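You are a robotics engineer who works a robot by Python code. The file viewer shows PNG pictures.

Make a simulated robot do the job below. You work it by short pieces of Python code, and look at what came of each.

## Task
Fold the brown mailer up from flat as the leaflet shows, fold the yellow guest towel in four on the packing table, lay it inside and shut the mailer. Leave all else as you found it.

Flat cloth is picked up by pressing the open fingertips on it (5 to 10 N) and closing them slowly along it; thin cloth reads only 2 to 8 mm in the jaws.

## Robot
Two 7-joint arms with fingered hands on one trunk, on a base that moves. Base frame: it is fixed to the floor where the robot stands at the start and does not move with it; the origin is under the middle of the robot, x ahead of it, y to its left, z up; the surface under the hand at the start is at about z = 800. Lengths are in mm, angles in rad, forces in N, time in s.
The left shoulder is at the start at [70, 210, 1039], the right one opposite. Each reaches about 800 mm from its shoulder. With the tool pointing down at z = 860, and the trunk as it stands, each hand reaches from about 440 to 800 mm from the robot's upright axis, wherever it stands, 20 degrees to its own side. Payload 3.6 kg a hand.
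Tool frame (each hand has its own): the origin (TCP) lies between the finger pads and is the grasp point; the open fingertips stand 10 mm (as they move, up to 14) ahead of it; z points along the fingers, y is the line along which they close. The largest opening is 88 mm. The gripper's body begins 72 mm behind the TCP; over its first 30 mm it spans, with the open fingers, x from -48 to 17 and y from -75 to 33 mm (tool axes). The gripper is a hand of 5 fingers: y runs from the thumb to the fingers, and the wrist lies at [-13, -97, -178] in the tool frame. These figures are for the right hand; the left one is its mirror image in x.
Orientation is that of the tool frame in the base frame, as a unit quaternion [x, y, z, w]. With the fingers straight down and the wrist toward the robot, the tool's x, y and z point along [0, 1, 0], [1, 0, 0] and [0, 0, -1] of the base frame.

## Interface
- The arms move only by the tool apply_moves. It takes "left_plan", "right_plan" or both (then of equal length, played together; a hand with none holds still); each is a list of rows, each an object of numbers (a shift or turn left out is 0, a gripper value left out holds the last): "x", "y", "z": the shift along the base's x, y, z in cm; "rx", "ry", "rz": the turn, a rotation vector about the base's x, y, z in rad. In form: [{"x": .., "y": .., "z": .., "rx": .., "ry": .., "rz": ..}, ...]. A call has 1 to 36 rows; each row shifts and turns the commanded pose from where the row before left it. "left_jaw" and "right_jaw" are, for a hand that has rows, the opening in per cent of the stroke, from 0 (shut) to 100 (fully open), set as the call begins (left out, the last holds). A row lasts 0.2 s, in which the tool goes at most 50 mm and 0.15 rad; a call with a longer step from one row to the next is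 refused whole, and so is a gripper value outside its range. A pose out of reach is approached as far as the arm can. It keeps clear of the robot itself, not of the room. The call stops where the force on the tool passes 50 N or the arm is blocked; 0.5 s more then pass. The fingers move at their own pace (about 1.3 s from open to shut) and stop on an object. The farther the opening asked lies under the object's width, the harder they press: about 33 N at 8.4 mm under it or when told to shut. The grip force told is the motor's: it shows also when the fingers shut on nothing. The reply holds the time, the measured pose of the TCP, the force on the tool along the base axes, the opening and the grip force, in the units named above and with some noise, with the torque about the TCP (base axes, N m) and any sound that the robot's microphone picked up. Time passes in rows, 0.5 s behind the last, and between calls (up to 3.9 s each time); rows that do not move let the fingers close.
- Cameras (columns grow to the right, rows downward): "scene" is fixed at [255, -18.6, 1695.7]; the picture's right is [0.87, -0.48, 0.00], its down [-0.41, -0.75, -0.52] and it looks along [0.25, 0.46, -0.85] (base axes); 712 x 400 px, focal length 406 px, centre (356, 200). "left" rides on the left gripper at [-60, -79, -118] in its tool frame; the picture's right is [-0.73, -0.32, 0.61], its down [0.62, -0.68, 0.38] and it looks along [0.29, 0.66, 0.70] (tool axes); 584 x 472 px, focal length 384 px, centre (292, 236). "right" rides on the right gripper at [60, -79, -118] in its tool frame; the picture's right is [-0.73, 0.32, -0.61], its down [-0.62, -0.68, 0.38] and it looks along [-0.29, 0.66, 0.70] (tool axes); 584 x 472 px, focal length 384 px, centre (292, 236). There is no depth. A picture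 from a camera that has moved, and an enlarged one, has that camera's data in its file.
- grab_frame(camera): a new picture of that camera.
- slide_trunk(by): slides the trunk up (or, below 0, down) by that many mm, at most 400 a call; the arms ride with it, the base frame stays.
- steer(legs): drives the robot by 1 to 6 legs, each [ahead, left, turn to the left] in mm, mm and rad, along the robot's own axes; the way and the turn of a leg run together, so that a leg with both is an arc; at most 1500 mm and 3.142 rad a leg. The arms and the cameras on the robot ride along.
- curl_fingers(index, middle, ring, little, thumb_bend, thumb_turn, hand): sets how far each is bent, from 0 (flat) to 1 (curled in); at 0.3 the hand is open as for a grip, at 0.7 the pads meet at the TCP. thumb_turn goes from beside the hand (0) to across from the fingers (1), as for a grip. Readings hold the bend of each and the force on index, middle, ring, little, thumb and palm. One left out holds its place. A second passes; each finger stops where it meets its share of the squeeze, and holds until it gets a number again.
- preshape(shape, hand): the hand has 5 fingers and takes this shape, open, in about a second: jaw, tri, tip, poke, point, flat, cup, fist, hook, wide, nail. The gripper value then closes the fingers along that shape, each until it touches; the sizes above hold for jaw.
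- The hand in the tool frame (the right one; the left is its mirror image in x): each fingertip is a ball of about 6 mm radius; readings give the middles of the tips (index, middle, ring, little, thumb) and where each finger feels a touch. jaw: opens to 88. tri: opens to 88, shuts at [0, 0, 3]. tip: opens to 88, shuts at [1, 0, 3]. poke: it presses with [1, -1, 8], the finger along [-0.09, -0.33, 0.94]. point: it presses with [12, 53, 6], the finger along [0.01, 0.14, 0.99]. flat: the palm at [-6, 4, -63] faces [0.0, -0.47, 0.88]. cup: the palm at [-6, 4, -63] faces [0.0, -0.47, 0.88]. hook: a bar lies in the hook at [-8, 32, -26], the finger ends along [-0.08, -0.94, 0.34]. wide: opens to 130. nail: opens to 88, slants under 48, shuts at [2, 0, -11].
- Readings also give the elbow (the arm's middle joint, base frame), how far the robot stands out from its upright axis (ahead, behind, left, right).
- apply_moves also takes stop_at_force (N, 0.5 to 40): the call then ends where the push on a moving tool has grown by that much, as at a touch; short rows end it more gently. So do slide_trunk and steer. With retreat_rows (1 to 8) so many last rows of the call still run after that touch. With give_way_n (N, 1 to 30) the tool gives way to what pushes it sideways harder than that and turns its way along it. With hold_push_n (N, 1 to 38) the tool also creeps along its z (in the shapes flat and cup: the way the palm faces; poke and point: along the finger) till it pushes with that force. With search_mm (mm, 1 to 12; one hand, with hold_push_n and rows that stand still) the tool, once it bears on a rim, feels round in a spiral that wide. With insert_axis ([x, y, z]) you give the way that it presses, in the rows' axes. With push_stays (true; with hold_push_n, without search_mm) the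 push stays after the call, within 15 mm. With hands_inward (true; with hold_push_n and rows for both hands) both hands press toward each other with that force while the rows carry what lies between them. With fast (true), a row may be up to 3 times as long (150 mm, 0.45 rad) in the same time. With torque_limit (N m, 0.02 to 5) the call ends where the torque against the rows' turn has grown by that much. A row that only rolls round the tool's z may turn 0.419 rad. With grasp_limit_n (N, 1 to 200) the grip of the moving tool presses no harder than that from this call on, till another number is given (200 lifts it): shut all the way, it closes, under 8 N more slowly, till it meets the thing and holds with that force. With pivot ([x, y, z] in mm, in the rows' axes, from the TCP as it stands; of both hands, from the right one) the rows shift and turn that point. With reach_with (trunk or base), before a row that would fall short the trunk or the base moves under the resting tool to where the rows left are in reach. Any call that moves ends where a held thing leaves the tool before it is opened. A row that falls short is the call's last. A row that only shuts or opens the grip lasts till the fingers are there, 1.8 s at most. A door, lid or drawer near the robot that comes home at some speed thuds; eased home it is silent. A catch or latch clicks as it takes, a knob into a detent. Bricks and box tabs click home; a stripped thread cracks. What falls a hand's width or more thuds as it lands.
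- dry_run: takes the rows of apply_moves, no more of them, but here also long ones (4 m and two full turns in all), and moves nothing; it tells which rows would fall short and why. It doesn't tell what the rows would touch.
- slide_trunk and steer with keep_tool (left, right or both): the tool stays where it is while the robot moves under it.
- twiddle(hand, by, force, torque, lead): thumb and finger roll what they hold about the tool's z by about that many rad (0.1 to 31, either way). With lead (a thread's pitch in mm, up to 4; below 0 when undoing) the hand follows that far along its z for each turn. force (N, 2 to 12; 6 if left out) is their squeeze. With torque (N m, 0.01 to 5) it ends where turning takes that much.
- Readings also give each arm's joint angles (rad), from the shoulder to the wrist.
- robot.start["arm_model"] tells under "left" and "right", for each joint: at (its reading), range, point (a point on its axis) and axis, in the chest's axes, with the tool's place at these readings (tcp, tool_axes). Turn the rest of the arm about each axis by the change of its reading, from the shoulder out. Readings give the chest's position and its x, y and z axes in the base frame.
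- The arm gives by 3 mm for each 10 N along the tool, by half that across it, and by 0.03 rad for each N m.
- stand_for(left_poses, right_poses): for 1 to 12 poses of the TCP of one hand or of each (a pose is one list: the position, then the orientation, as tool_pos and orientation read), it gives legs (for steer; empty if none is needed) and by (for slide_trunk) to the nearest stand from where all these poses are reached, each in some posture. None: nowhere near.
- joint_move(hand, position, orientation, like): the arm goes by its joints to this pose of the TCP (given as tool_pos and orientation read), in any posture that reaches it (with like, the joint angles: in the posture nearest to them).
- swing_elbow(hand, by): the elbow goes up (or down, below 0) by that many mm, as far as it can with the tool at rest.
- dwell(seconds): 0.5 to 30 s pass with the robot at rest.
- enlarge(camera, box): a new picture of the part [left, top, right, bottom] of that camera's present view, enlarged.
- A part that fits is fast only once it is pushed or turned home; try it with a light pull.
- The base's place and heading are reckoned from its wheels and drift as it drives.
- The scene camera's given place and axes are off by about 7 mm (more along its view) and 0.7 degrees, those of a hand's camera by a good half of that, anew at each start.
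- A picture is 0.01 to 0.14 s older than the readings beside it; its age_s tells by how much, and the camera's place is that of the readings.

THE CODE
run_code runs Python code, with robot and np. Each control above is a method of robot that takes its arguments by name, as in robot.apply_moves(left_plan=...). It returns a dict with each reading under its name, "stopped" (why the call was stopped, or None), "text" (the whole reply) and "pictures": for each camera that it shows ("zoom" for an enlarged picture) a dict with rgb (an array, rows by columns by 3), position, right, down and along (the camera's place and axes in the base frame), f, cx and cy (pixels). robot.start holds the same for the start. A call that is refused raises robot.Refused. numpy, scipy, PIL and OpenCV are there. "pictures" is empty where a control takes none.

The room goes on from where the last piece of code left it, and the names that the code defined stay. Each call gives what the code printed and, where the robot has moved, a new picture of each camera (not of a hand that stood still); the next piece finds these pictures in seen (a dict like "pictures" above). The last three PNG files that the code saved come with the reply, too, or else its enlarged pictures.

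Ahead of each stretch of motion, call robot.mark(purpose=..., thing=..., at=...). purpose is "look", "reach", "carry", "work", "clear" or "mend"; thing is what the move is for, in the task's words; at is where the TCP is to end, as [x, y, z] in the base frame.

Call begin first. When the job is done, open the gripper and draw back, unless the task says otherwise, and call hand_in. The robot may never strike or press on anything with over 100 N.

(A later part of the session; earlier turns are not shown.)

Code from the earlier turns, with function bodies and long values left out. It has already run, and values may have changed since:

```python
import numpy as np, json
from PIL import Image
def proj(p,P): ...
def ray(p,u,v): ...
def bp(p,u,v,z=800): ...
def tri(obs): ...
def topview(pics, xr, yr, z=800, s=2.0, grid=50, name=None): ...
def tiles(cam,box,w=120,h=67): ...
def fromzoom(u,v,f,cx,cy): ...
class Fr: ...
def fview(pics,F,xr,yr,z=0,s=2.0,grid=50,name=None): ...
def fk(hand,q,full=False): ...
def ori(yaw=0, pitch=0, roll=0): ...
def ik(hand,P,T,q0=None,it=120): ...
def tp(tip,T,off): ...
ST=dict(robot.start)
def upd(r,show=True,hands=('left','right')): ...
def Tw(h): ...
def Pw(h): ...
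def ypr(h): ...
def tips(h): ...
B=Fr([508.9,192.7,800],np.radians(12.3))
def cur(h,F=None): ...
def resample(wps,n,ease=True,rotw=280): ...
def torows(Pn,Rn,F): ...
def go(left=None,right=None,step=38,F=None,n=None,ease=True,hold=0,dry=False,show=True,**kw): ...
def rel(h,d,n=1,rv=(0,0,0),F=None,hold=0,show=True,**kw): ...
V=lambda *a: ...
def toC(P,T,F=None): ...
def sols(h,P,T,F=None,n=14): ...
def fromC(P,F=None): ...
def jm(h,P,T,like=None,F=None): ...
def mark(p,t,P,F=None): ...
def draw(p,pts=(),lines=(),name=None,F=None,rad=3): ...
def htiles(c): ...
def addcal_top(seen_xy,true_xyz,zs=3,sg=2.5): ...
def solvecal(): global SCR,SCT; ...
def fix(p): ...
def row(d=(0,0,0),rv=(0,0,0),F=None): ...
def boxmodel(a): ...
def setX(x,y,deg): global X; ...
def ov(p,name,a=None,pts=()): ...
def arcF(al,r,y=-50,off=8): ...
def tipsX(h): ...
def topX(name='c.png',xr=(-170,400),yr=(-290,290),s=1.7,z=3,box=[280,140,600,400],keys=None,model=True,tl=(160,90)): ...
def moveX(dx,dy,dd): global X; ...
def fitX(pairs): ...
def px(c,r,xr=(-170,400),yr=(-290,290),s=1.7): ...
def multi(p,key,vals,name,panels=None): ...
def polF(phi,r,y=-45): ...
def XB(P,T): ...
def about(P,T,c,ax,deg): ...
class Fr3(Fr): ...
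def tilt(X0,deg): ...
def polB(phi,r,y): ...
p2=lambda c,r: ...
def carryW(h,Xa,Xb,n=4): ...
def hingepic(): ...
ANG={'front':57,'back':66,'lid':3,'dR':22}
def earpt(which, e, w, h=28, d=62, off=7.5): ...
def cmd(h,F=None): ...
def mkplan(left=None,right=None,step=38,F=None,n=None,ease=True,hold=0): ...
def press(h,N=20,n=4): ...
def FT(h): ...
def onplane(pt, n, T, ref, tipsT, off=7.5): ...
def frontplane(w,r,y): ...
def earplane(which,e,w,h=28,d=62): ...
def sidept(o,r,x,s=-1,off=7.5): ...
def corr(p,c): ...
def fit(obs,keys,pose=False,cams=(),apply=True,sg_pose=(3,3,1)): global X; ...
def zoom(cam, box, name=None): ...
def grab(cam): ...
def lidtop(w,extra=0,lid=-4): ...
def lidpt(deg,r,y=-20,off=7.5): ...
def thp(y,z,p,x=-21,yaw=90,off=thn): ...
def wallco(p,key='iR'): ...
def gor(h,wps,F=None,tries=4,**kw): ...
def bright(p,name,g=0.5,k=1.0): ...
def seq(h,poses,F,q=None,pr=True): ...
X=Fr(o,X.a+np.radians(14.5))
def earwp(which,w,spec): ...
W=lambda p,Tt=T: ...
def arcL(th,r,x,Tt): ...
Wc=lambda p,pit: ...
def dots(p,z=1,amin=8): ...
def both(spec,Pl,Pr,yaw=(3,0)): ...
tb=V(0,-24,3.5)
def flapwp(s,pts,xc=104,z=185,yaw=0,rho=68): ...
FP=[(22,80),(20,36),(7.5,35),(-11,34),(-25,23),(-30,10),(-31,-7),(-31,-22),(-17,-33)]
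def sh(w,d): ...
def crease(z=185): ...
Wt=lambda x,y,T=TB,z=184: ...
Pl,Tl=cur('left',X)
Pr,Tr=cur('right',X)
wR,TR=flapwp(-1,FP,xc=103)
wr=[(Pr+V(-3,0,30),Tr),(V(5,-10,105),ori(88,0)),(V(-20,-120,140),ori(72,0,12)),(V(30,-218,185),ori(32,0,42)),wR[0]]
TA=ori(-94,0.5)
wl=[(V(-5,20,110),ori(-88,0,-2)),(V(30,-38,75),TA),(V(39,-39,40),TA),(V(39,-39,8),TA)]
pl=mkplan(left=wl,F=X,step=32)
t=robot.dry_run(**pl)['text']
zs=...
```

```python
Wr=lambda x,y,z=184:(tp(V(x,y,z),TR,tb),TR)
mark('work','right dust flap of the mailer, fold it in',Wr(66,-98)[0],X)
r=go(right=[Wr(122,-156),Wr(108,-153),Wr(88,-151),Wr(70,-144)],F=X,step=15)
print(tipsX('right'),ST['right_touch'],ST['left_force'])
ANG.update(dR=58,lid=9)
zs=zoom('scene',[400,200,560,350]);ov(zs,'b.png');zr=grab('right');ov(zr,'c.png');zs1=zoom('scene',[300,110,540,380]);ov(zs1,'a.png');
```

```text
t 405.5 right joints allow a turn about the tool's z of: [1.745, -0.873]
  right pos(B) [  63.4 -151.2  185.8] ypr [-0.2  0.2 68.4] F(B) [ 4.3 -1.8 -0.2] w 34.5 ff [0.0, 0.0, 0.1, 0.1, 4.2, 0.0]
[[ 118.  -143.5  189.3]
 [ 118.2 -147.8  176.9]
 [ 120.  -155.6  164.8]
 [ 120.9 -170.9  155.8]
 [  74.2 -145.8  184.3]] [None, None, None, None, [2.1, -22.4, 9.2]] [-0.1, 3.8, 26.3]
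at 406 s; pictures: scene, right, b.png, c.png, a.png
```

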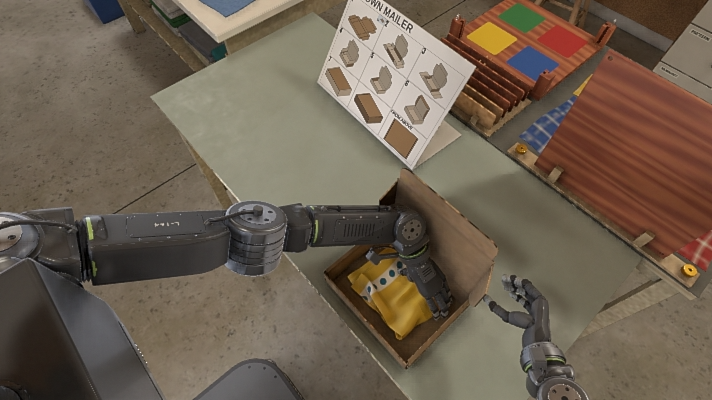

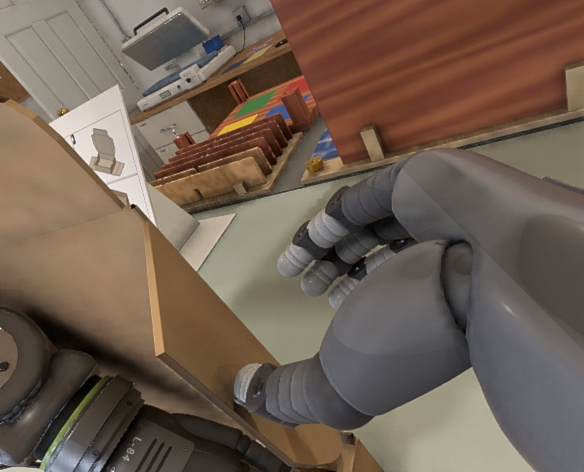

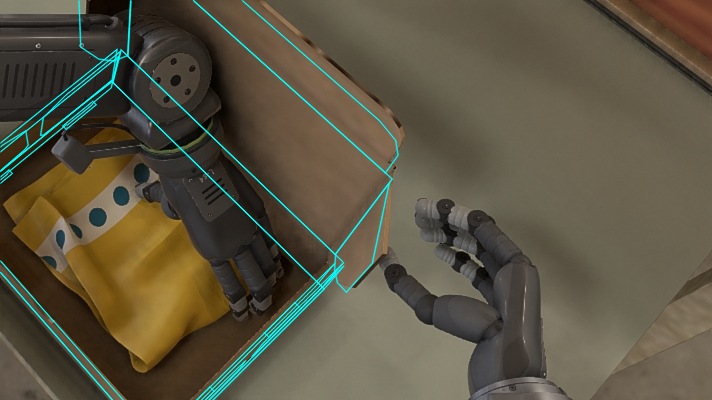

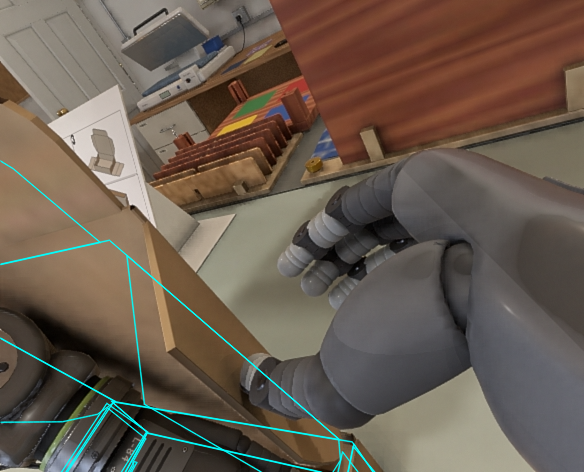

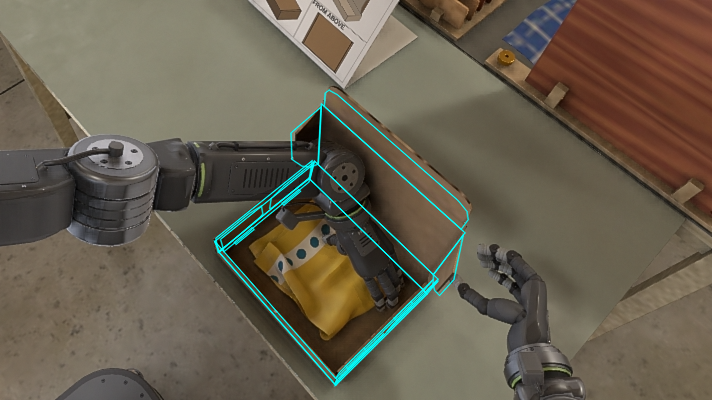

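```python
import inspect
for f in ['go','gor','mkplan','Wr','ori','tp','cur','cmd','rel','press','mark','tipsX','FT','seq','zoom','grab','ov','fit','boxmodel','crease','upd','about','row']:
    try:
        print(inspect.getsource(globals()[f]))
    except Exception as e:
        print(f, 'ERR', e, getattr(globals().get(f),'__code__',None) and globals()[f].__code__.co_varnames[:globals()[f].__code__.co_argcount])
print(ANG)
```

```text
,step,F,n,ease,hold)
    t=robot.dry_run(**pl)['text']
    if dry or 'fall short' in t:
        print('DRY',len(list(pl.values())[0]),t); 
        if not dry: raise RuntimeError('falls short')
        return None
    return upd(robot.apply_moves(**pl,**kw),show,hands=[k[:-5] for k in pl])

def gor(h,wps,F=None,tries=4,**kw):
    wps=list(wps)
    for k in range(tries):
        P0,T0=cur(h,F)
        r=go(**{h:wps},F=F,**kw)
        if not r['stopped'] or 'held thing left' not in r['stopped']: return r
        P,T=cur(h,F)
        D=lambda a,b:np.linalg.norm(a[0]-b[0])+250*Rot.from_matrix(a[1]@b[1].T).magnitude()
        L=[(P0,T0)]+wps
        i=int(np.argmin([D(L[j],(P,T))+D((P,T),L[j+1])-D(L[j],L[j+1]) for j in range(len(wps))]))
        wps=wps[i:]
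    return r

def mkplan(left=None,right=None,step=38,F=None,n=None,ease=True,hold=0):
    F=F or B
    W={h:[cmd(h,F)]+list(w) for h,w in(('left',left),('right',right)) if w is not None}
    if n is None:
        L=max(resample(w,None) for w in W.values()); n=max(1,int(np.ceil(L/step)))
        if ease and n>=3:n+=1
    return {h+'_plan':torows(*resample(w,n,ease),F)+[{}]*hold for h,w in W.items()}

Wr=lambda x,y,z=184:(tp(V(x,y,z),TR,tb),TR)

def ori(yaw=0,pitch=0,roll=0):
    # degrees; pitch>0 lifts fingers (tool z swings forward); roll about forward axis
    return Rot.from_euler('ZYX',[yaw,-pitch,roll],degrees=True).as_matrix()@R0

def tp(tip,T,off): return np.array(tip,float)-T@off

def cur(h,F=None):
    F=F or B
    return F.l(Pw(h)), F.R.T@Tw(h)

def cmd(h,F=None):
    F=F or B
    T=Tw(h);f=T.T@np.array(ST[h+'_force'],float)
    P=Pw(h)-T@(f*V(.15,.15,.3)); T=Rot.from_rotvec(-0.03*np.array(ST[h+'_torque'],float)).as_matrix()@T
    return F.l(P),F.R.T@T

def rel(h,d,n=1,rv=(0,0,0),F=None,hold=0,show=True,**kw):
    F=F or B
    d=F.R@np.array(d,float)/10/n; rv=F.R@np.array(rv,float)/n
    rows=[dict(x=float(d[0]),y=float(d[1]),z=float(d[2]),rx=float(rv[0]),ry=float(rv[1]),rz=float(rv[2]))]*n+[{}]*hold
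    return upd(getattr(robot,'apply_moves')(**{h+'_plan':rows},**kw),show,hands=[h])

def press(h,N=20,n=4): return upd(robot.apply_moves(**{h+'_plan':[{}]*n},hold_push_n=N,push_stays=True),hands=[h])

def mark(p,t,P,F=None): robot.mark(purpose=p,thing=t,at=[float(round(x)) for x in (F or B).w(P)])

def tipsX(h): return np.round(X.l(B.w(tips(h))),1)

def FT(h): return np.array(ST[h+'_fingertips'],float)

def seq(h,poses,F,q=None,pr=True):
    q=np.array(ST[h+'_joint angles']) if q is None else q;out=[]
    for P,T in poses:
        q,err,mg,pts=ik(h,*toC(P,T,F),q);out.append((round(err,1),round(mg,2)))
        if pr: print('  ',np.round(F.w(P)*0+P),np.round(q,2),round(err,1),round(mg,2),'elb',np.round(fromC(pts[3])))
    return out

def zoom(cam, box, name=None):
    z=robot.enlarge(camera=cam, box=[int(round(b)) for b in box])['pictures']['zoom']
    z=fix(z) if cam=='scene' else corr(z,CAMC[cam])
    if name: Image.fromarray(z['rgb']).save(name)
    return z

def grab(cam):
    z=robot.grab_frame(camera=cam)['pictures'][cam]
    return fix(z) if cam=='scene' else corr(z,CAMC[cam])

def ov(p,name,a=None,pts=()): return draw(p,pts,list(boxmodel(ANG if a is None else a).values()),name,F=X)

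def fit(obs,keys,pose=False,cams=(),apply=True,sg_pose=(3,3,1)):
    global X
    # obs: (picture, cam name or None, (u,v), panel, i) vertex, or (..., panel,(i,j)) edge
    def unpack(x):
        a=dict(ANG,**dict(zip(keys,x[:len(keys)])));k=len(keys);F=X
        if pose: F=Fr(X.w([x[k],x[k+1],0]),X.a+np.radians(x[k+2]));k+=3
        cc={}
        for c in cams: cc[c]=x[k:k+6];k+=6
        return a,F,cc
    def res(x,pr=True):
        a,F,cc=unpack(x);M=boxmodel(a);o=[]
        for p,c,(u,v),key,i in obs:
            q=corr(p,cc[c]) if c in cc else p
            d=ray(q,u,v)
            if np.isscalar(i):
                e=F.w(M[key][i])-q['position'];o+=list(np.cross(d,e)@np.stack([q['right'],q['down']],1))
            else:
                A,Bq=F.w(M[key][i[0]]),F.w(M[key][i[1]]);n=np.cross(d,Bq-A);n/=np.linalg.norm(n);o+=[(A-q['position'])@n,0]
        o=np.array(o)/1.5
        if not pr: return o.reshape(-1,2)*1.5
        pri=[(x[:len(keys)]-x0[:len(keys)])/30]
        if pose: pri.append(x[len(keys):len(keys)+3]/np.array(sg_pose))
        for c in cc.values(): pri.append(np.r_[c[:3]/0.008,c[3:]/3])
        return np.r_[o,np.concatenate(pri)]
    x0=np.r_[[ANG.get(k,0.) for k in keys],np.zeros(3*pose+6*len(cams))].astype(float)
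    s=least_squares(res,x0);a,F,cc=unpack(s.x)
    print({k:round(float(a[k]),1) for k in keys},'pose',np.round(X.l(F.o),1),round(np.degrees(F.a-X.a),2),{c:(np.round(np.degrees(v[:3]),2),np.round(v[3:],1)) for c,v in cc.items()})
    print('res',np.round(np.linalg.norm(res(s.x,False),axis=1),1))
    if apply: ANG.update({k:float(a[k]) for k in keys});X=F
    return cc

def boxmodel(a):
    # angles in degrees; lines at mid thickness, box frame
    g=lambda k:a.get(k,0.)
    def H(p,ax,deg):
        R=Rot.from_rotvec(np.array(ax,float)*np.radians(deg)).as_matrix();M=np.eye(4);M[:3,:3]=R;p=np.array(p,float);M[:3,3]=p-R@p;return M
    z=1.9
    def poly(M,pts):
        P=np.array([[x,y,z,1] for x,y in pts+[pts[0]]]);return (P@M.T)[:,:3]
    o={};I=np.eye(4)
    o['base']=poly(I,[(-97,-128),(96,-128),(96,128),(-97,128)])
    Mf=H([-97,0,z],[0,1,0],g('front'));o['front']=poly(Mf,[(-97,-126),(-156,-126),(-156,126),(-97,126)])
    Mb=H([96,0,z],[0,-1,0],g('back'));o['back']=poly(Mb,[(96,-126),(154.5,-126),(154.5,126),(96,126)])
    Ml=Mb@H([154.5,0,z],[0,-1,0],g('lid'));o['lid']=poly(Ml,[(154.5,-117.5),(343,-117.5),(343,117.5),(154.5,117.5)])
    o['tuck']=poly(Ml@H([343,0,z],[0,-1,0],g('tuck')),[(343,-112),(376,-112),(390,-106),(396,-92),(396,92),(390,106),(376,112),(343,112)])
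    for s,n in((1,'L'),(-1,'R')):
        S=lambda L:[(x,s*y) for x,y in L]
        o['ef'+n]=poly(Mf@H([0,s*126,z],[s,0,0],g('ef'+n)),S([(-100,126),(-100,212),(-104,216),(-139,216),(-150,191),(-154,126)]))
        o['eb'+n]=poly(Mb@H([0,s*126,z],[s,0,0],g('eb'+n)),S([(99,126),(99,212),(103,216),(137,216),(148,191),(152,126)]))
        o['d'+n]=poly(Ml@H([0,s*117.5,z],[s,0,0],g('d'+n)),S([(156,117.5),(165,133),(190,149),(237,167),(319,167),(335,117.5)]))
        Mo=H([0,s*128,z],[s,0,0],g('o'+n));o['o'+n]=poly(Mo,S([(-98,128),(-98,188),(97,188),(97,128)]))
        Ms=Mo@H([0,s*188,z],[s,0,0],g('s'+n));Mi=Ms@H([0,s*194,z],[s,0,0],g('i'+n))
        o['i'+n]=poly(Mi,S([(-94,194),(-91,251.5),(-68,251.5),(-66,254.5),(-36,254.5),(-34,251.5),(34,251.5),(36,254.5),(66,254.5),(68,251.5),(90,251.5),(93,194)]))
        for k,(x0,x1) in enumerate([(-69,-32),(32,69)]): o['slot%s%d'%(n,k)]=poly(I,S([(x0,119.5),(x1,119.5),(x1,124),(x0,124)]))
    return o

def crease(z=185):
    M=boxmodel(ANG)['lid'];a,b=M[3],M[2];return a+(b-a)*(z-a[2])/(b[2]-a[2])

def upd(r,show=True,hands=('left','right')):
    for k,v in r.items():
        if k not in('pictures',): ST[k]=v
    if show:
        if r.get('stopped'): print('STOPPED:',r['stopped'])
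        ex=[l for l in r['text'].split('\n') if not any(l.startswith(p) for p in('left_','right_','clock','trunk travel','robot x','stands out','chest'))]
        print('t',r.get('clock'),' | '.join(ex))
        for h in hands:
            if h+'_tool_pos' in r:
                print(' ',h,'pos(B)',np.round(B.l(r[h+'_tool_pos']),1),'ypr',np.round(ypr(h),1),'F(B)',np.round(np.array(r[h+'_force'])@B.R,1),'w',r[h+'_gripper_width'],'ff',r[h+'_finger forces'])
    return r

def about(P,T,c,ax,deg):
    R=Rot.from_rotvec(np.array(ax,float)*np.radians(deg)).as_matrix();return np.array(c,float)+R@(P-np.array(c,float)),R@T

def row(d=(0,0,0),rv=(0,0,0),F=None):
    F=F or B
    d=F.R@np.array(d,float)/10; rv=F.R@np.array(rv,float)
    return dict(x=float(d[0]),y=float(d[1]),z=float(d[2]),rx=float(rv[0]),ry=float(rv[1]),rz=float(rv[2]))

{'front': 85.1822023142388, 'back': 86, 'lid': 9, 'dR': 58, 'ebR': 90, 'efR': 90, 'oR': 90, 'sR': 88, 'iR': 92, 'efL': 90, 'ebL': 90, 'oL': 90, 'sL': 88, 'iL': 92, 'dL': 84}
at 406 s; pictures: none, as the robot has not moved
```

```python
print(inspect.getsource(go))
print(tb, cur('right',X)[0], cur('left',X)[0]); print(tipsX('right')); print(tipsX('left'))
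z=zoom('scene',[300,110,540,380],'a.png')
r_=grab('right');Image.fromarray(bright(r_)['rgb'] if isinstance(bright(r_),dict) else bright(r_)).save('b.png')
l_=grab('left');Image.fromarray(l_['rgb']).save('c.png')
```

```text
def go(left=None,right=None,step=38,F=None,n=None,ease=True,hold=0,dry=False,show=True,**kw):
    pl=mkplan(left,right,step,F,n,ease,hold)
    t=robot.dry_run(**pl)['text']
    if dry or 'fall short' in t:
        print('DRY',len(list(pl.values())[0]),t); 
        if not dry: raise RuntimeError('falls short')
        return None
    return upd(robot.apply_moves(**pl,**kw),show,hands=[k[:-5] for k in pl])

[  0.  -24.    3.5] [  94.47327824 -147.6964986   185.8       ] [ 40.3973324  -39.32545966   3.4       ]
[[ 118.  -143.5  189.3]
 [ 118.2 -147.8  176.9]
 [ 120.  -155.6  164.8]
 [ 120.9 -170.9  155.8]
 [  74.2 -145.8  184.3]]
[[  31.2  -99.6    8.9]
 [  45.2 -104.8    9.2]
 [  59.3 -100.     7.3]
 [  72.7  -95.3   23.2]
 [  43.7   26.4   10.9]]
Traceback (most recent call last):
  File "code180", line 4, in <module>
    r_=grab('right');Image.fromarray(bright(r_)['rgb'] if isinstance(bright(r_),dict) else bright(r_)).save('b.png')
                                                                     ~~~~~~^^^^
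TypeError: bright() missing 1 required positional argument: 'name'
at 406 s; pictures: a.png
```

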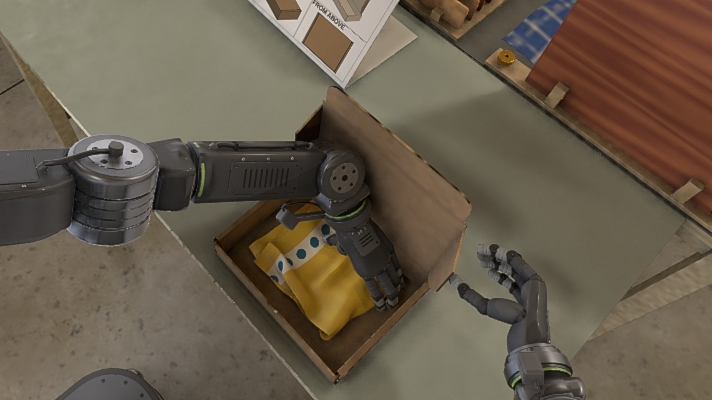

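```python
r_=grab('right');bright(r_,'b.png')
l_=grab('left');bright(l_,'c.png')
z=zoom('scene',[400,190,540,320]);ov(z,'a.png')
```

```text
at 406 s; pictures: b.png, c.png, a.png
```

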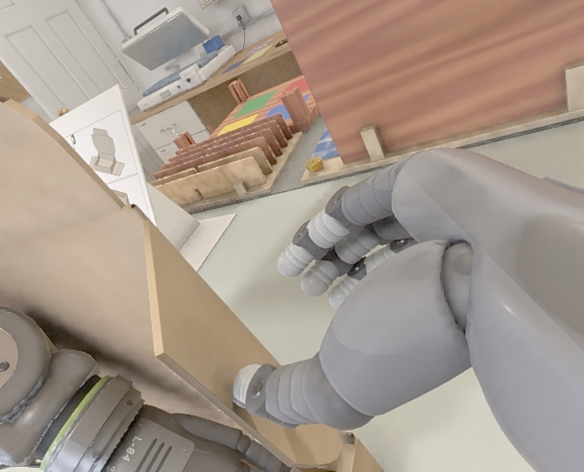

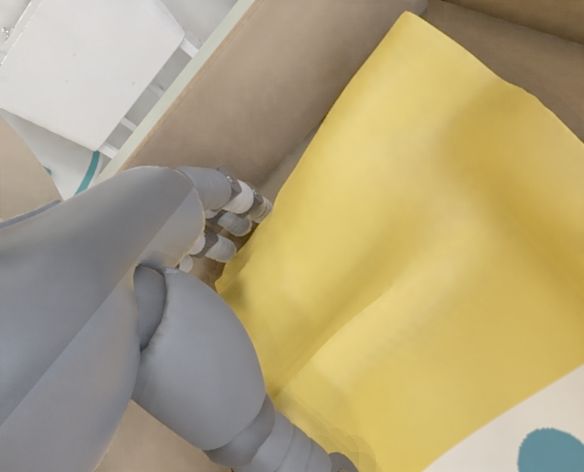

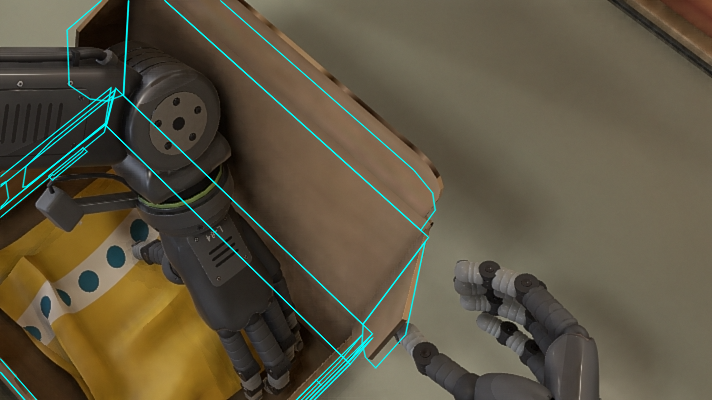

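```python
mark('work',"mailer's right dust flap",Wr(66,-98)[0],X)
r=go(right=[Wr(61,-131),Wr(62,-112),Wr(66,-98)],F=X,step=12)
print(tipsX('right'));print(ST['left_force'])
z=zoom('scene',[400,190,540,320]);ov(z,'a.png')
bright(grab('right'),'b.png')
```

```text
t 408.0 right joints allow a turn about the tool's z of: [1.92, -1.047]
  right pos(B) [  56.8 -107.9  187.1] ypr [ 0.1 -0.  68.1] F(B) [ 0.6 -2.9  0.3] w 32.8 ff [2.4, 0.8, 0.0, 0.0, 2.8, 0.1]
[[ 109.5  -99.8  190.8]
 [ 110.  -105.1  177.5]
 [ 112.7 -112.5  165.9]
 [ 114.3 -127.6  157.1]
 [  68.  -102.7  185.9]]
[-0.9, 2.6, 26.0]
at 408 s; pictures: scene, right, a.png, b.png
```

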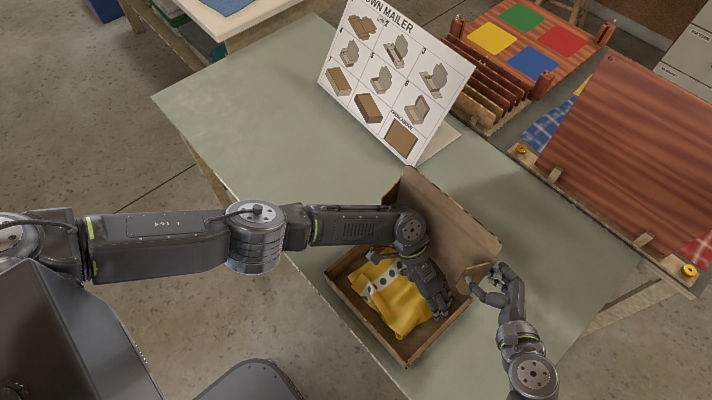

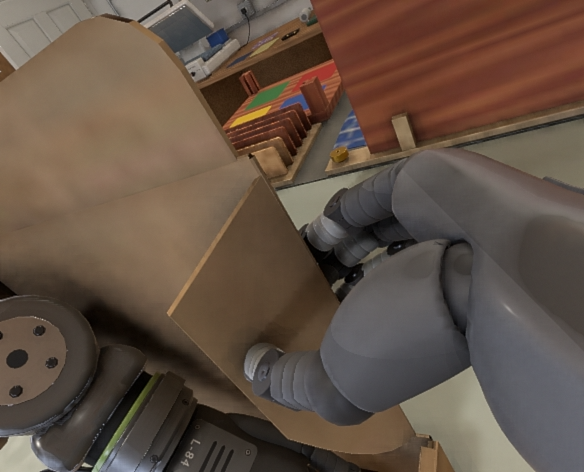

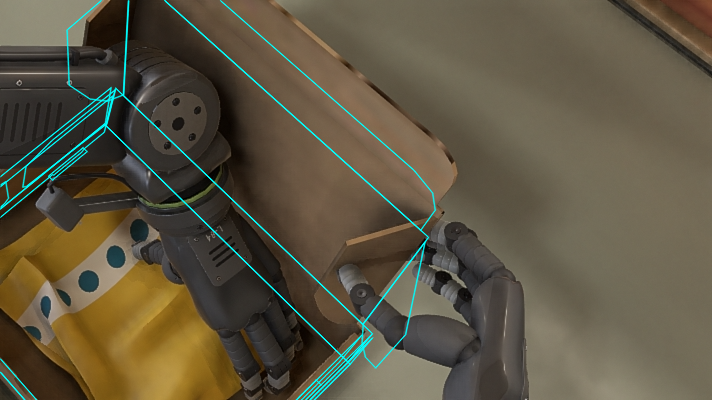

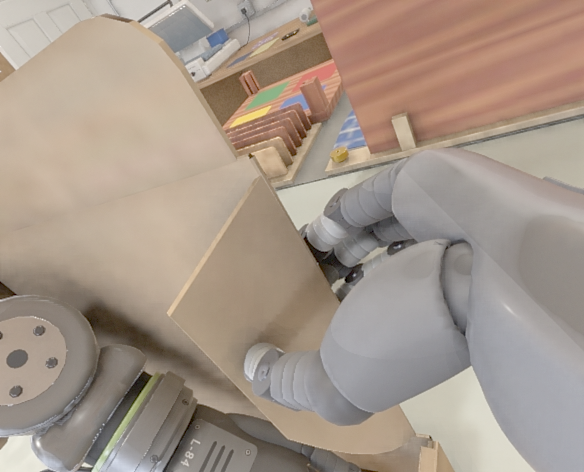

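```python
r=upd(robot.apply_moves(right_plan=[row((5.5,4,0),F=X)]*2+[{}],right_jaw=5,grasp_limit_n=18),hands=['right'])
print(tipsX('right'));print(ST['left_force'])
z=zoom('scene',[400,190,540,320]);ov(z,'a.png')
bright(grab('right'),'b.png')
```

```text
t 409.4 right joints allow a turn about the tool's z of: [1.92, -1.047]
  right pos(B) [ 69.6 -98.  185.5] ypr [-0.1 -0.  68.2] F(B) [-0.2 -2.3 -0.7] w 19.1 ff [4.2, 1.3, 0.0, 0.0, 4.3, 0.0]
[[ 112.6  -90.9  189.2]
 [ 112.2  -95.8  176.2]
 [ 118.4 -104.   164.8]
 [ 112.5 -117.3  155. ]
 [  90.6  -94.9  184.3]]
[-1.4, 2.0, 25.8]
at 410 s; pictures: scene, right, a.png, b.png
```

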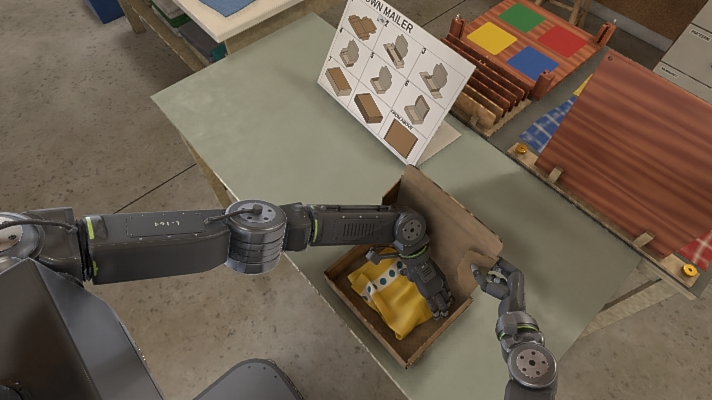

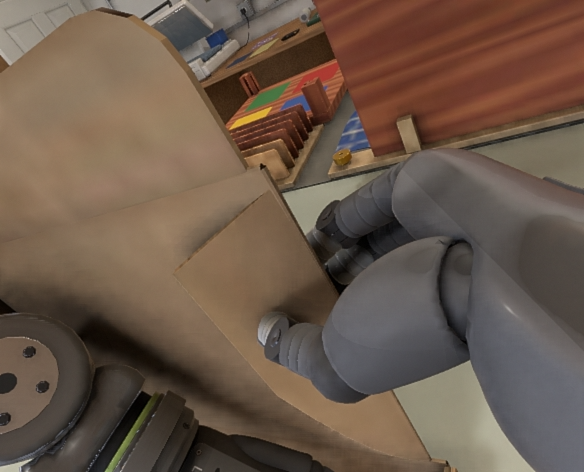

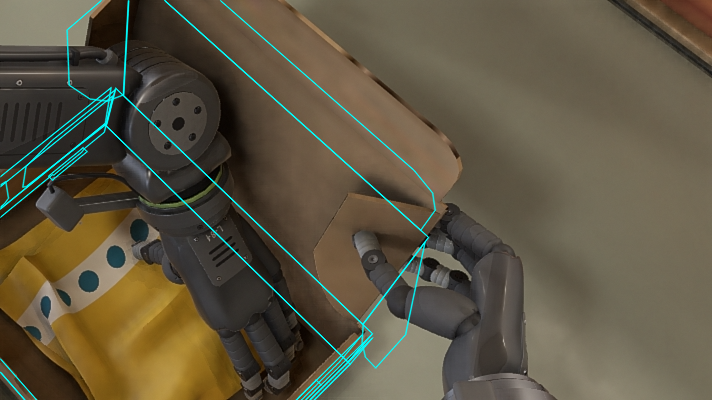

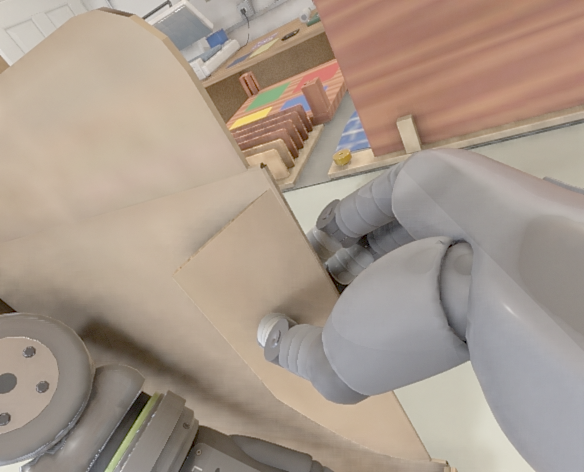

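```python
r=upd(robot.dwell(seconds=0.5),hands=['right'])
print(tipsX('right'))
p=grab('right');bright(p,'b.png')
z=zoom('scene',[440,220,530,320],'a.png')
```

```text
t 410.4 
  right pos(B) [ 69.7 -97.9 185.6] ypr [ 0.1 -0.1 68.1] F(B) [ 1.1 -0.7 -0.5] w 10.8 ff [6.1, 2.3, 0.0, 1.3, 8.6, 0.0]
[[ 108.   -91.2  189.6]
 [ 108.2  -95.2  176.5]
 [ 116.2 -104.1  164.5]
 [ 108.7 -117.2  156.2]
 [  93.7  -93.9  186.2]]
at 410 s; pictures: scene, b.png, a.png
```

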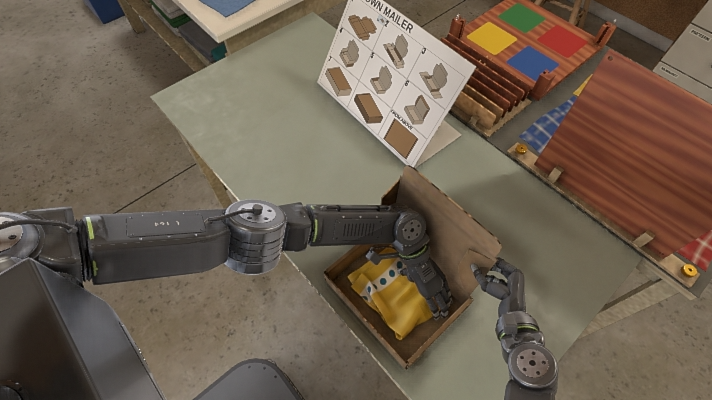

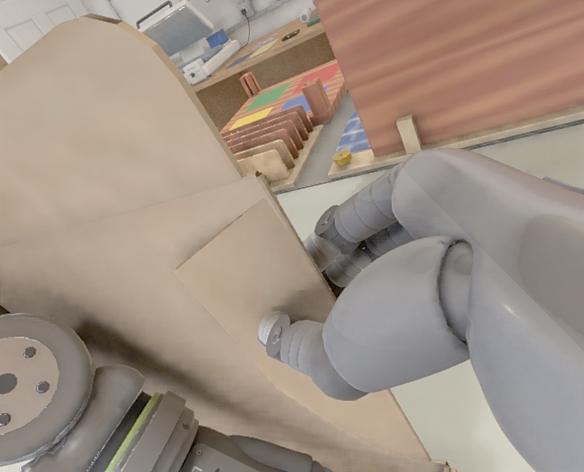

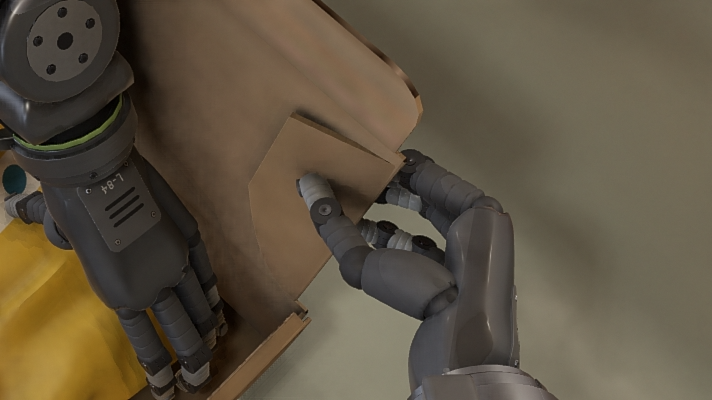

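```python
ANG['dR']=165;ANG['lid']=4
obs=[(p,None,(176,268),'dR',4),(p,None,(270,198),'dR',5),(z,None,(292,114),'dR',4),(z,None,(400,165),'dR',5),(z,None,(249,186),'dR',3)]
fit(obs,['lid','dR'],apply=False)
print(X.l(B.w(tri([p,z],[(176,268),(292,114)])[0])) if False else '')
```

```text
{'lid': 3.4, 'dR': 169.6} pose [0. 0. 0.] 0.0 {}
res [4.1 2.9 4.8 5.1 5.2]

at 410 s; pictures: none, as the robot has not moved
```

```python
def uv(a): a=np.radians(a);return V(np.cos(a),0,np.sin(a))
def hingeL():
    M=boxmodel(ANG)['lid'];return (M[0]+M[3])/2*V(1,0,1)
def tuckpt(thl,phi,r=40,off=8,y=-45):
    Ct=hingeL()+188.5*uv(thl)
    return Ct+r*uv(thl+phi)+off*uv(thl+phi-90)+V(0,y,0)
print(hingeL())
fo=V(-9,36,3)   # middle finger tip at 60 mm opening (right)
def Fp(tip,pitch=0): T=ori(0,pitch,0);return (tp(tip,T,fo),T)
P0,T0=cur('right',X);print(P0)
app=[(P0+V(-5,-18,0),TR),(P0+V(-6,-48,8),TR),(V(92,-152,250),ori(0,0,48)),(V(88,-112,298),ori(0,0,22)),Fp(V(119,-50,290))]
fold=[Fp(tuckpt(95,ph,r,y=-50)) for ph,r in[(0,42),(20,41),(40,40),(60,39),(80,38),(103,37)]]
low=[Fp(tuckpt(180-al,ph,37,y=-50),pt) for al,ph,pt in[(85,70,0),(70,68,10),(55,66,22),(40,63,35),(30,61,43),(22,60,50)]]
seq('right',app+fold+low,X)
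print(ST['left_elbow'],X.l(B.w(B.l(ST['left_elbow']))))
go(right=app,F=X,dry=True,step=30)
```

```text
[100.08075371   0.          60.25749694]
[100.81309056 -94.41979844 185.6       ]
   [  96. -112.  186.] [ 0.56  0.6  -0.43  1.37  1.69 -0.79  0.31] 0.0 0.62 elb [-320. -333.  221.]
   [  95. -142.  194.] [ 0.56  0.64 -0.38  1.34  1.74 -0.85  0.26] 0.0 0.56 elb [-324. -343.  227.]
   [  92. -152.  250.] [ 0.87  0.88 -0.74  1.55  1.52 -0.85  0.63] 0.0 0.57 elb [-307. -395.  308.]
   [  88. -112.  298.] [ 1.55  0.86 -1.44  1.68  1.29 -1.    1.01] 0.0 0.42 elb [-260. -385.  426.]
   [ 83. -41. 293.] [ 1.87  0.51 -1.85  1.63  1.21 -1.16  1.23] 0.0 0.25 elb [-210. -297.  503.]
   [ 52. -41. 294.] [ 1.92  0.56 -1.89  1.77  1.21 -1.18  1.33] 0.0 0.24 elb [-220. -309.  515.]
   [ 38. -41. 292.] [ 1.94  0.57 -1.91  1.84  1.2  -1.19  1.38] 0.0 0.23 elb [-224. -313.  518.]
   [ 25. -41. 285.] [ 1.95  0.59 -1.92  1.9   1.18 -1.19  1.43] 0.0 0.22 elb [-226. -317.  519.]
   [ 16. -41. 275.] [ 1.94  0.59 -1.94  1.94  1.15 -1.19  1.47] 0.0 0.22 elb [-226. -319.  516.]
   [ 10. -41. 262.] [ 1.92  0.6  -1.95  1.96  1.11 -1.19  1.5 ] 0.0 0.23 elb [-225. -320.  511.]
   [ 10. -41. 247.] [ 1.89  0.6  -1.96  1.96  1.07 -1.18  1.53] 0.0 0.23 elb [-222. -320.  501.]
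   [ 14. -41. 268.] [ 1.93  0.6  -1.94  1.95  1.12 -1.19  1.48] 0.0 0.22 elb [-225. -320.  512.]
   [-37. -41. 243.] [ 1.92  0.63 -2.04  2.25  0.78 -1.31  1.83] 0.0 0.11 elb [-228. -329.  505.]
   [-80. -41. 205.] [ 1.93  0.45 -2.33  2.45  0.4  -1.41  2.29] 61.1 0.0 elb [-207. -283.  510.]
   [-113.  -41.  156.] [-0.29  0.19 -0.59  2.42 -0.71 -1.01  0.63] 0.0 0.09 elb [-545. -211.  129.]
   [-127.  -41.  120.] [-0.38  0.31 -0.65  2.29 -1.08 -0.82  1.05] 0.0 0.22 elb [-570. -246.  143.]
   [-134.  -41.   89.] [-0.37  0.39 -0.72  2.13 -1.45 -0.81  1.47] 0.0 0.38 elb [-567. -268.  148.]
[261.9, 301.0, 1101.8] [-186.9753676   162.15887049  301.8       ]
DRY 14 every row is in reach
right fingertips at the last pose, as now bent (base frame): [[577.0, 168.0, 1090.0], [581.0, 154.0, 1090.0], [590.0, 142.0, 1093.0], [586.0, 128.0, 1102.0], [564.0, 161.0, 1092.0]]
at 410 s; pictures: scene
```

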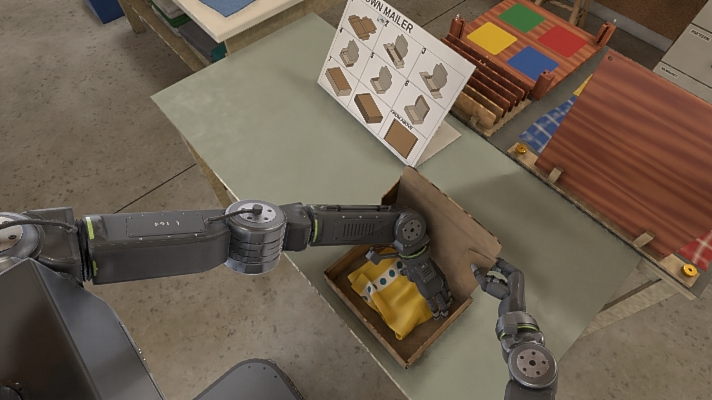

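```python
to_=V(0,-36,3)   # right thumb tip at ~60 mm opening
def Tp(tip,pitch=18,roll=0): T=ori(0,pitch,roll);return (tp(tip,T,to_),T)
yT=-15
app=[(P0+V(-5,-18,0),TR),(P0+V(-6,-50,8),TR),(V(108,-165,255),ori(0,5,50)),(V(155,-145,312),ori(0,12,25)),Tp(V(128,-75,300),16,8),Tp(V(120,yT,291))]
fold=[Tp(tuckpt(95,ph,r,y=yT)) for ph,r in[(0,42),(20,41),(40,40),(60,39),(80,38),(103,37)]]
low=[Tp(tuckpt(180-al,ph,37,y=yT)) for al,ph in[(85,70),(70,68),(55,66),(40,63),(30,61),(22,60),(19,80),(16.5,100),(12,100)]]
seq('right',app+fold+low,X)
end=[(V(-62,yT,80),ori(0,5,0)),(V(-62,yT,74),ori(0,-8,0))]
print('left')
PL,TL_=cur('left',X)
lt=V(0,-70.8,-12.7)
def Lp(tip,yaw,pitch,roll): T=ori(yaw,pitch,roll);return (tp(tip,T,lt),T)
for fin in[Lp(V(110,5,42),0,20,-25),Lp(V(110,5,42),-20,20,-15),Lp(V(110,5,42),-30,15,0)]:
    print(np.round(fin[0]))
    seq('left',[(V(10,-39,35),TL_),(V(-35,-30,95),TL_),(V(-30,120,130),ori(-70,0,0)),(V(40,230,150),ori(-45,10,-5)),(V(140,150,130),ori(-25,18,-12)),fin],X)
```

```text
[  96. -112.  186.] [ 0.56  0.6  -0.43  1.37  1.69 -0.79  0.31] 0.0 0.62 elb [-320. -333.  221.]
   [  95. -144.  194.] [ 0.56  0.64 -0.38  1.34  1.74 -0.85  0.26] 0.0 0.56 elb [-324. -344.  227.]
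   [ 108. -165.  255.] [ 0.79  0.82 -0.59  1.48  1.53 -0.85  0.47] 0.0 0.56 elb [-306. -383.  289.]
   [ 155. -145.  312.] [ 1.33  0.81 -1.14  1.47  1.19 -0.87  0.76] 0.0 0.55 elb [-254. -374.  384.]
   [162. -75. 313.] [ 1.55  0.62 -1.46  1.51  0.84 -1.02  1.1 ] 0.0 0.39 elb [-214. -324.  426.]
   [153. -15. 305.] [ 1.67  0.43 -1.67  1.5   0.76 -1.13  1.3 ] 0.0 0.28 elb [-191. -272.  455.]
   [121. -15. 305.] [ 1.74  0.48 -1.75  1.66  0.76 -1.17  1.42] 0.0 0.24 elb [-199. -286.  472.]
   [107. -15. 303.] [ 1.77  0.49 -1.79  1.73  0.76 -1.19  1.47] 0.0 0.22 elb [-202. -291.  478.]
   [ 94. -15. 296.] [ 1.78  0.51 -1.81  1.78  0.74 -1.2   1.52] 0.0 0.21 elb [-204. -294.  480.]
   [ 85. -15. 286.] [ 1.77  0.52 -1.83  1.82  0.72 -1.22  1.56] 0.0 0.2 elb [-205. -297.  477.]
   [ 80. -15. 273.] [ 1.76  0.52 -1.85  1.84  0.69 -1.22  1.59] 0.0 0.19 elb [-204. -298.  472.]
   [ 79. -15. 258.] [ 1.73  0.52 -1.86  1.84  0.65 -1.22  1.62] 0.0 0.2 elb [-202. -297.  463.]
   [ 83. -15. 279.] [ 1.76  0.52 -1.84  1.83  0.7  -1.22  1.58] 0.0 0.2 elb [-204. -297.  474.]
   [ 32. -15. 261.] [ 1.82  0.54 -1.94  2.03  0.65 -1.3   1.76] 0.0 0.12 elb [-209. -304.  485.]
   [-13. -15. 229.] [ 1.82  0.52 -2.05  2.18  0.57 -1.38  1.93] 0.0 0.04 elb [-207. -300.  484.]
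   [-48. -15. 188.] [ 1.8   0.45 -2.18  2.26  0.47 -1.41  2.12] 15.3 0.0 elb [-198. -282.  477.]
   [-66. -15. 156.] [ 1.67  0.45 -2.18  2.28  0.35 -1.41  2.13] 55.6 0.0 elb [-194. -282.  439.]
   [-75. -15. 128.] [-0.1  -0.07 -0.49  2.25 -0.48 -1.29  0.34] 0.0 0.13 elb [-485. -136.  122.]
   [-70. -15. 107.] [-0.11 -0.05 -0.48  2.19 -0.47 -1.22  0.38] 0.0 0.2 elb [-489. -141.  121.]
   [-59. -15.  92.] [-0.08 -0.01 -0.48  2.12 -0.46 -1.18  0.43] 0.0 0.23 elb [-480. -152.  120.]
   [-60. -15.  77.] [-0.09  0.02 -0.5   2.09 -0.47 -1.14  0.48] 0.0 0.27 elb [-483. -161.  120.]
left
[180.  -0.  55.]
   [ 10. -39.  35.] [ 1.06  0.08 -1.39  0.93  1.62 -0.96 -1.02] 0.0 0.46 elb [-211.  248.  283.]
   [-35. -30.  95.] [ 1.13  0.28 -1.43  1.39  1.54 -0.96 -0.68] 0.0 0.45 elb [-206.  307.  304.]
   [-30. 120. 130.] [ 1.14  0.76 -1.4   1.79  1.41 -0.89 -0.28] 0.0 0.53 elb [-261.  442.  334.]
   [ 40. 230. 150.] [ 0.99  0.96 -1.16  1.66  1.51 -0.73 -0.25] 0.0 0.69 elb [-310.  486.  331.]
   [140. 150. 130.] [ 1.    0.6  -1.17  1.32  1.12 -0.52  0.24] 0.0 0.89 elb [-251.  403.  295.]
   [180.  -0.  55.] [ 0.88  0.01 -1.02  0.76  0.16 -0.37  1.13] 0.0 0.42 elb [-236.  231.  245.]
[175. -22.  55.]
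   [ 10. -39.  35.] [ 1.06  0.08 -1.39  0.93  1.62 -0.96 -1.02] 0.0 0.46 elb [-211.  248.  283.]
   [-35. -30.  95.] [ 1.13  0.28 -1.43  1.39  1.54 -0.96 -0.68] 0.0 0.45 elb [-206.  307.  304.]
   [-30. 120. 130.] [ 1.14  0.76 -1.4   1.79  1.41 -0.89 -0.28] 0.0 0.53 elb [-261.  442.  334.]
   [ 40. 230. 150.] [ 0.99  0.96 -1.16  1.66  1.51 -0.73 -0.25] 0.0 0.69 elb [-310.  486.  331.]
   [140. 150. 130.] [ 1.    0.6  -1.17  1.32  1.12 -0.52  0.24] 0.0 0.89 elb [-251.  403.  295.]
   [175. -22.  55.] [ 1.02 -0.03 -1.24  0.58  0.97 -0.26  0.31] 0.0 0.37 elb [-217.  215.  277.]
[172. -31.  48.]
   [ 10. -39.  35.] [ 1.06  0.08 -1.39  0.93  1.62 -0.96 -1.02] 0.0 0.46 elb [-211.  248.  283.]
   [-35. -30.  95.] [ 1.13  0.28 -1.43  1.39  1.54 -0.96 -0.68] 0.0 0.45 elb [-206.  307.  304.]
   [-30. 120. 130.] [ 1.14  0.76 -1.4   1.79  1.41 -0.89 -0.28] 0.0 0.53 elb [-261.  442.  334.]
   [ 40. 230. 150.] [ 0.99  0.96 -1.16  1.66  1.51 -0.73 -0.25] 0.0 0.69 elb [-310.  486.  331.]
   [140. 150. 130.] [ 1.    0.6  -1.17  1.32  1.12 -0.52  0.24] 0.0 0.89 elb [-251.  403.  295.]
   [172. -31.  48.] [ 1.07 -0.14 -1.27  0.45  0.87 -0.38  0.19] 0.0 0.26 elb [-215.  180.  293.]
at 410 s; pictures: none, as the robot has not moved
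```

```python
def Tq(tip,yaw,pitch,roll): T=ori(yaw,pitch,roll);return (tp(tip,T,to_),T)
res=[]
for yT in(-15,-45):
  pts=[V(120,yT,291)]+[tuckpt(95,ph,r,y=yT) for ph,r in[(0,42),(40,40),(80,38),(103,37)]]+[tuckpt(180-al,ph,37,y=yT) for al,ph in[(85,70),(77,70),(70,68),(62,68),(55,66),(48,65),(40,63),(35,62),(30,61),(22,60),(19,80),(16.5,100),(12,100)]]
  for yaw in(0,15,30):
    for pitch in(10,20,30):
      for roll in(0,20,35,50):
        o=seq('right',[Tq(V(128,-75,300),yaw,pitch,roll)]+[Tq(p_,yaw,pitch,roll) for p_ in pts],X,pr=False)
        res.append((min(m for e,m in o),max(e for e,m in o),yT,yaw,pitch,roll))
for r_ in sorted(res,reverse=True)[:45]: print(r_)
```

```text
(np.float64(0.48), np.float64(0.0), -45, 15, 20, 50)
(np.float64(0.47), np.float64(0.0), -15, 15, 20, 50)
(np.float64(0.47), np.float64(0.0), -15, 15, 10, 50)
(np.float64(0.47), np.float64(0.0), -45, 15, 30, 50)
(np.float64(0.47), np.float64(0.0), -45, 15, 10, 50)
(np.float64(0.46), np.float64(0.0), -15, 15, 30, 50)
(np.float64(0.46), np.float64(0.0), -45, 30, 30, 35)
(np.float64(0.45), np.float64(0.0), -15, 30, 30, 35)
(np.float64(0.44), np.float64(0.0), -15, 30, 20, 35)
(np.float64(0.44), np.float64(0.0), -45, 30, 20, 35)
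(np.float64(0.38), np.float64(0.0), -15, 30, 10, 20)
(np.float64(0.37), np.float64(0.0), -15, 15, 10, 35)
(np.float64(0.37), np.float64(0.0), -45, 30, 10, 20)
(np.float64(0.37), np.float64(0.0), -45, 15, 10, 35)
(np.float64(0.35), np.float64(0.0), -45, 0, 10, 50)
(np.float64(0.34), np.float64(0.0), -15, 30, 10, 35)
(np.float64(0.34), np.float64(0.0), -15, 0, 10, 50)
(np.float64(0.34), np.float64(0.0), -45, 30, 10, 35)
(np.float64(0.33), np.float64(0.0), -15, 30, 20, 20)
(np.float64(0.33), np.float64(0.0), -15, 15, 20, 35)
(np.float64(0.33), np.float64(0.0), -45, 30, 20, 20)
(np.float64(0.33), np.float64(0.0), -45, 15, 20, 35)
(np.float64(0.33), np.float64(0.0), -45, 0, 20, 50)
(np.float64(0.32), np.float64(0.0), -15, 0, 30, 50)
(np.float64(0.32), np.float64(0.0), -15, 0, 20, 50)
(np.float64(0.32), np.float64(0.0), -45, 0, 30, 50)
(np.float64(0.31), np.float64(0.0), -15, 15, 30, 35)
(np.float64(0.31), np.float64(0.0), -45, 15, 30, 35)
(np.float64(0.3), np.float64(0.0), -15, 30, 30, 20)
(np.float64(0.3), np.float64(0.0), -15, 15, 10, 20)
(np.float64(0.3), np.float64(0.0), -45, 30, 30, 20)
(np.float64(0.29), np.float64(0.0), -15, 30, 10, 0)
(np.float64(0.28), np.float64(0.0), -15, 30, 30, 50)
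(np.float64(0.28), np.float64(0.0), -45, 30, 30, 50)
(np.float64(0.28), np.float64(0.0), -45, 15, 10, 20)
(np.float64(0.27), np.float64(0.0), -15, 0, 10, 35)
(np.float64(0.26), np.float64(0.0), -45, 30, 10, 0)
(np.float64(0.26), np.float64(0.0), -45, 0, 10, 35)
(np.float64(0.24), np.float64(0.0), -15, 30, 20, 50)
(np.float64(0.24), np.float64(0.0), -15, 15, 20, 20)
(np.float64(0.24), np.float64(0.0), -45, 30, 20, 50)
(np.float64(0.23), np.float64(0.0), -15, 0, 20, 35)
(np.float64(0.23), np.float64(0.0), -45, 15, 20, 20)
(np.float64(0.22), np.float64(0.0), -15, 30, 20, 0)
(np.float64(0.22), np.float64(0.0), -15, 0, 10, 20)
at 410 s; pictures: none, as the robot has not moved
```

```python
from matplotlib.path import Path as MPath
```

```text
Traceback (most recent call last):
  File "code189", line 1, in <module>
    from matplotlib.path import Path as MPath
ModuleNotFoundError: No module named 'matplotlib'
at 410 s; pictures: none, as the robot has not moved
```

```python
import cv2
def handpts(h,w=60):
    s=1 if h=='right' else -1
    yy=np.interp(w,[0,60,88,130],[6,36,50,71]);zz=np.interp(w,[0,60,88,130],[3,3,1,-12])
    L=[]
    def cap(a,b,ra,rb,name,n=5):
        for t in np.linspace(0,1,n): L.append((np.array(a,float)*(1-t)+np.array(b,float)*t,ra+(rb-ra)*t,name))
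    th1=(0,-np.interp(w,[0,60,130],[22,42,62]),zz-24);th2=(0,-np.interp(w,[0,60,130],[42,50,56]),-52)
    cap((0,-yy,zz),th1,6,8,'thumb1');cap(th1,th2,8,11,'thumb2');cap(th2,(0,-45,-95),15,22,'thumb3')
    for x,dz in((5,-1),(-9,0),(-23,-3),(-36,-15)):
        f1=(x,np.interp(w,[0,60,130],[20,40,62]),zz-20+dz);f2=(x,np.interp(w,[0,60,130],[38,48,52]),-48+dz/2)
        cap((x,yy,zz+dz),f1,6,8,'f%d'%x);cap(f1,f2,8,9,'fm');cap(f2,(x,22,-75),9,11,'fp')
    for x in(-33,2): cap((x,15,-80),(x,-55,-112),17,20,'palm')
    cap((-13,-60,-120),(-13,-97,-178),38,44,'wrist');L.append((V(60,-79,-118),15,'cam'));L.append((V(65,-90,-130),24,'cam'))
    return np.array([p*V(s,1,1) for p,_,_ in L]),np.array([r for _,r,_ in L]),[n for _,_,n in L]
def pdist(Q,poly):
    P=poly[:-1];o=P[0];n=np.cross(P[1]-P[0],P[-1]-P[0]);n/=np.linalg.norm(n)
    e1=(P[1]-P[0])/np.linalg.norm(P[1]-P[0]);e2=np.cross(n,e1)
    c=np.stack([(P-o)@e1,(P-o)@e2],1).astype(np.float32)
    d=np.array([max(0,-cv2.pointPolygonTest(c,(float((q-o)@e1),float((q-o)@e2)),True)) for q in Q])
    return np.hypot(d,(Q-o)@n)-1.9
def clr(h,pose,a=None,w=60,keys=('lid','tuck','dL','dR','front','back','oL','oR','iL','iR'),skip=()):
    Q,R,N=handpts(h,w);Q=pose[0]+Q@pose[1].T;M=boxmodel(dict(ANG,**(a or {})));out=[]
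    for k in keys:
        d=pdist(Q,M[k])-R
        for i,nm in enumerate(N):
            if nm in skip: d[i]=999
        i=int(np.argmin(d));out.append((round(float(d[i]),1),k,N[i]))
    return sorted(out)[:3]
def hh(pl,pr,wl=117,wr=60):
    A,Ra,Na=handpts('left',wl);Bq,Rb,Nb=handpts('right',wr);A=pl[0]+A@pl[1].T;Bq=pr[0]+Bq@pr[1].T
    D=np.linalg.norm(A[:,None]-Bq[None],axis=2)-Ra[:,None]-Rb[None];i,j=np.unravel_index(np.argmin(D),D.shape);return round(float(D[i,j])),Na[i],Nb[j]
ANG.update(dR=85,dL=84,lid=3.5,tuck=0)
OR=(15,18,35);yT=-25
app=[(P0+V(-5,-18,0),TR),(P0+V(-6,-52,8),TR),(V(112,-168,240),ori(4,5,60)),(V(158,-140,290),ori(10,14,45)),Tq(V(128,-80,294),*OR),Tq(V(120,yT,291),*OR)]
Ps,Ts=resample([(P0,T0)]+app,16,False)
for P_,T_ in zip(Ps,Ts): print(np.round(P_),clr('right',(P_,T_)),hh((PL,TL_),(P_,T_)))
print('fold')
for ph,r in[(0,42),(20,41),(40,40),(60,39),(80,38),(103,37)]:
    ps=Tq(tuckpt(95,ph,r,y=yT),*OR);print(ph,np.round(ps[0]),clr('right',ps,dict(lid=9,tuck=ph)),hh((PL,TL_),ps),clr('left',(PL,TL_),dict(lid=9,tuck=ph),117,keys=('tuck','lid')))
print('lower')
for al,ph,r in[(85,70,37),(70,68,37),(55,66,37),(40,63,37),(30,61,37),(22,60,37),(19,80,34),(16.5,100,30),(12,100,30)]:
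    ps=Tq(tuckpt(180-al,ph,r,y=yT),*OR);print(al,ph,np.round(ps[0]),clr('right',ps,dict(lid=94-al,tuck=ph)),clr('right',ps,dict(lid=94-al,tuck=ph),skip=('thumb1',))[:2])
```

```text
Traceback (most recent call last):
  File "code190", line 37, in <module>
    for P_,T_ in zip(Ps,Ts): print(np.round(P_),clr('right',(P_,T_)),hh((PL,TL_),(P_,T_)))
                                                ~~~^^^^^^^^^^^^^^^^^
  File "code190", line 23, in clr
    Q,R,N=handpts(h,w);Q=pose[0]+Q@pose[1].T;M=boxmodel(dict(ANG,**(a or {})));out=[]
                                   ^^^^^^^^^
AttributeError: 'scipy.spatial.transform._rotation.Rotation' object has no attribute 'T'
at 410 s; pictures: none, as the robot has not moved
```

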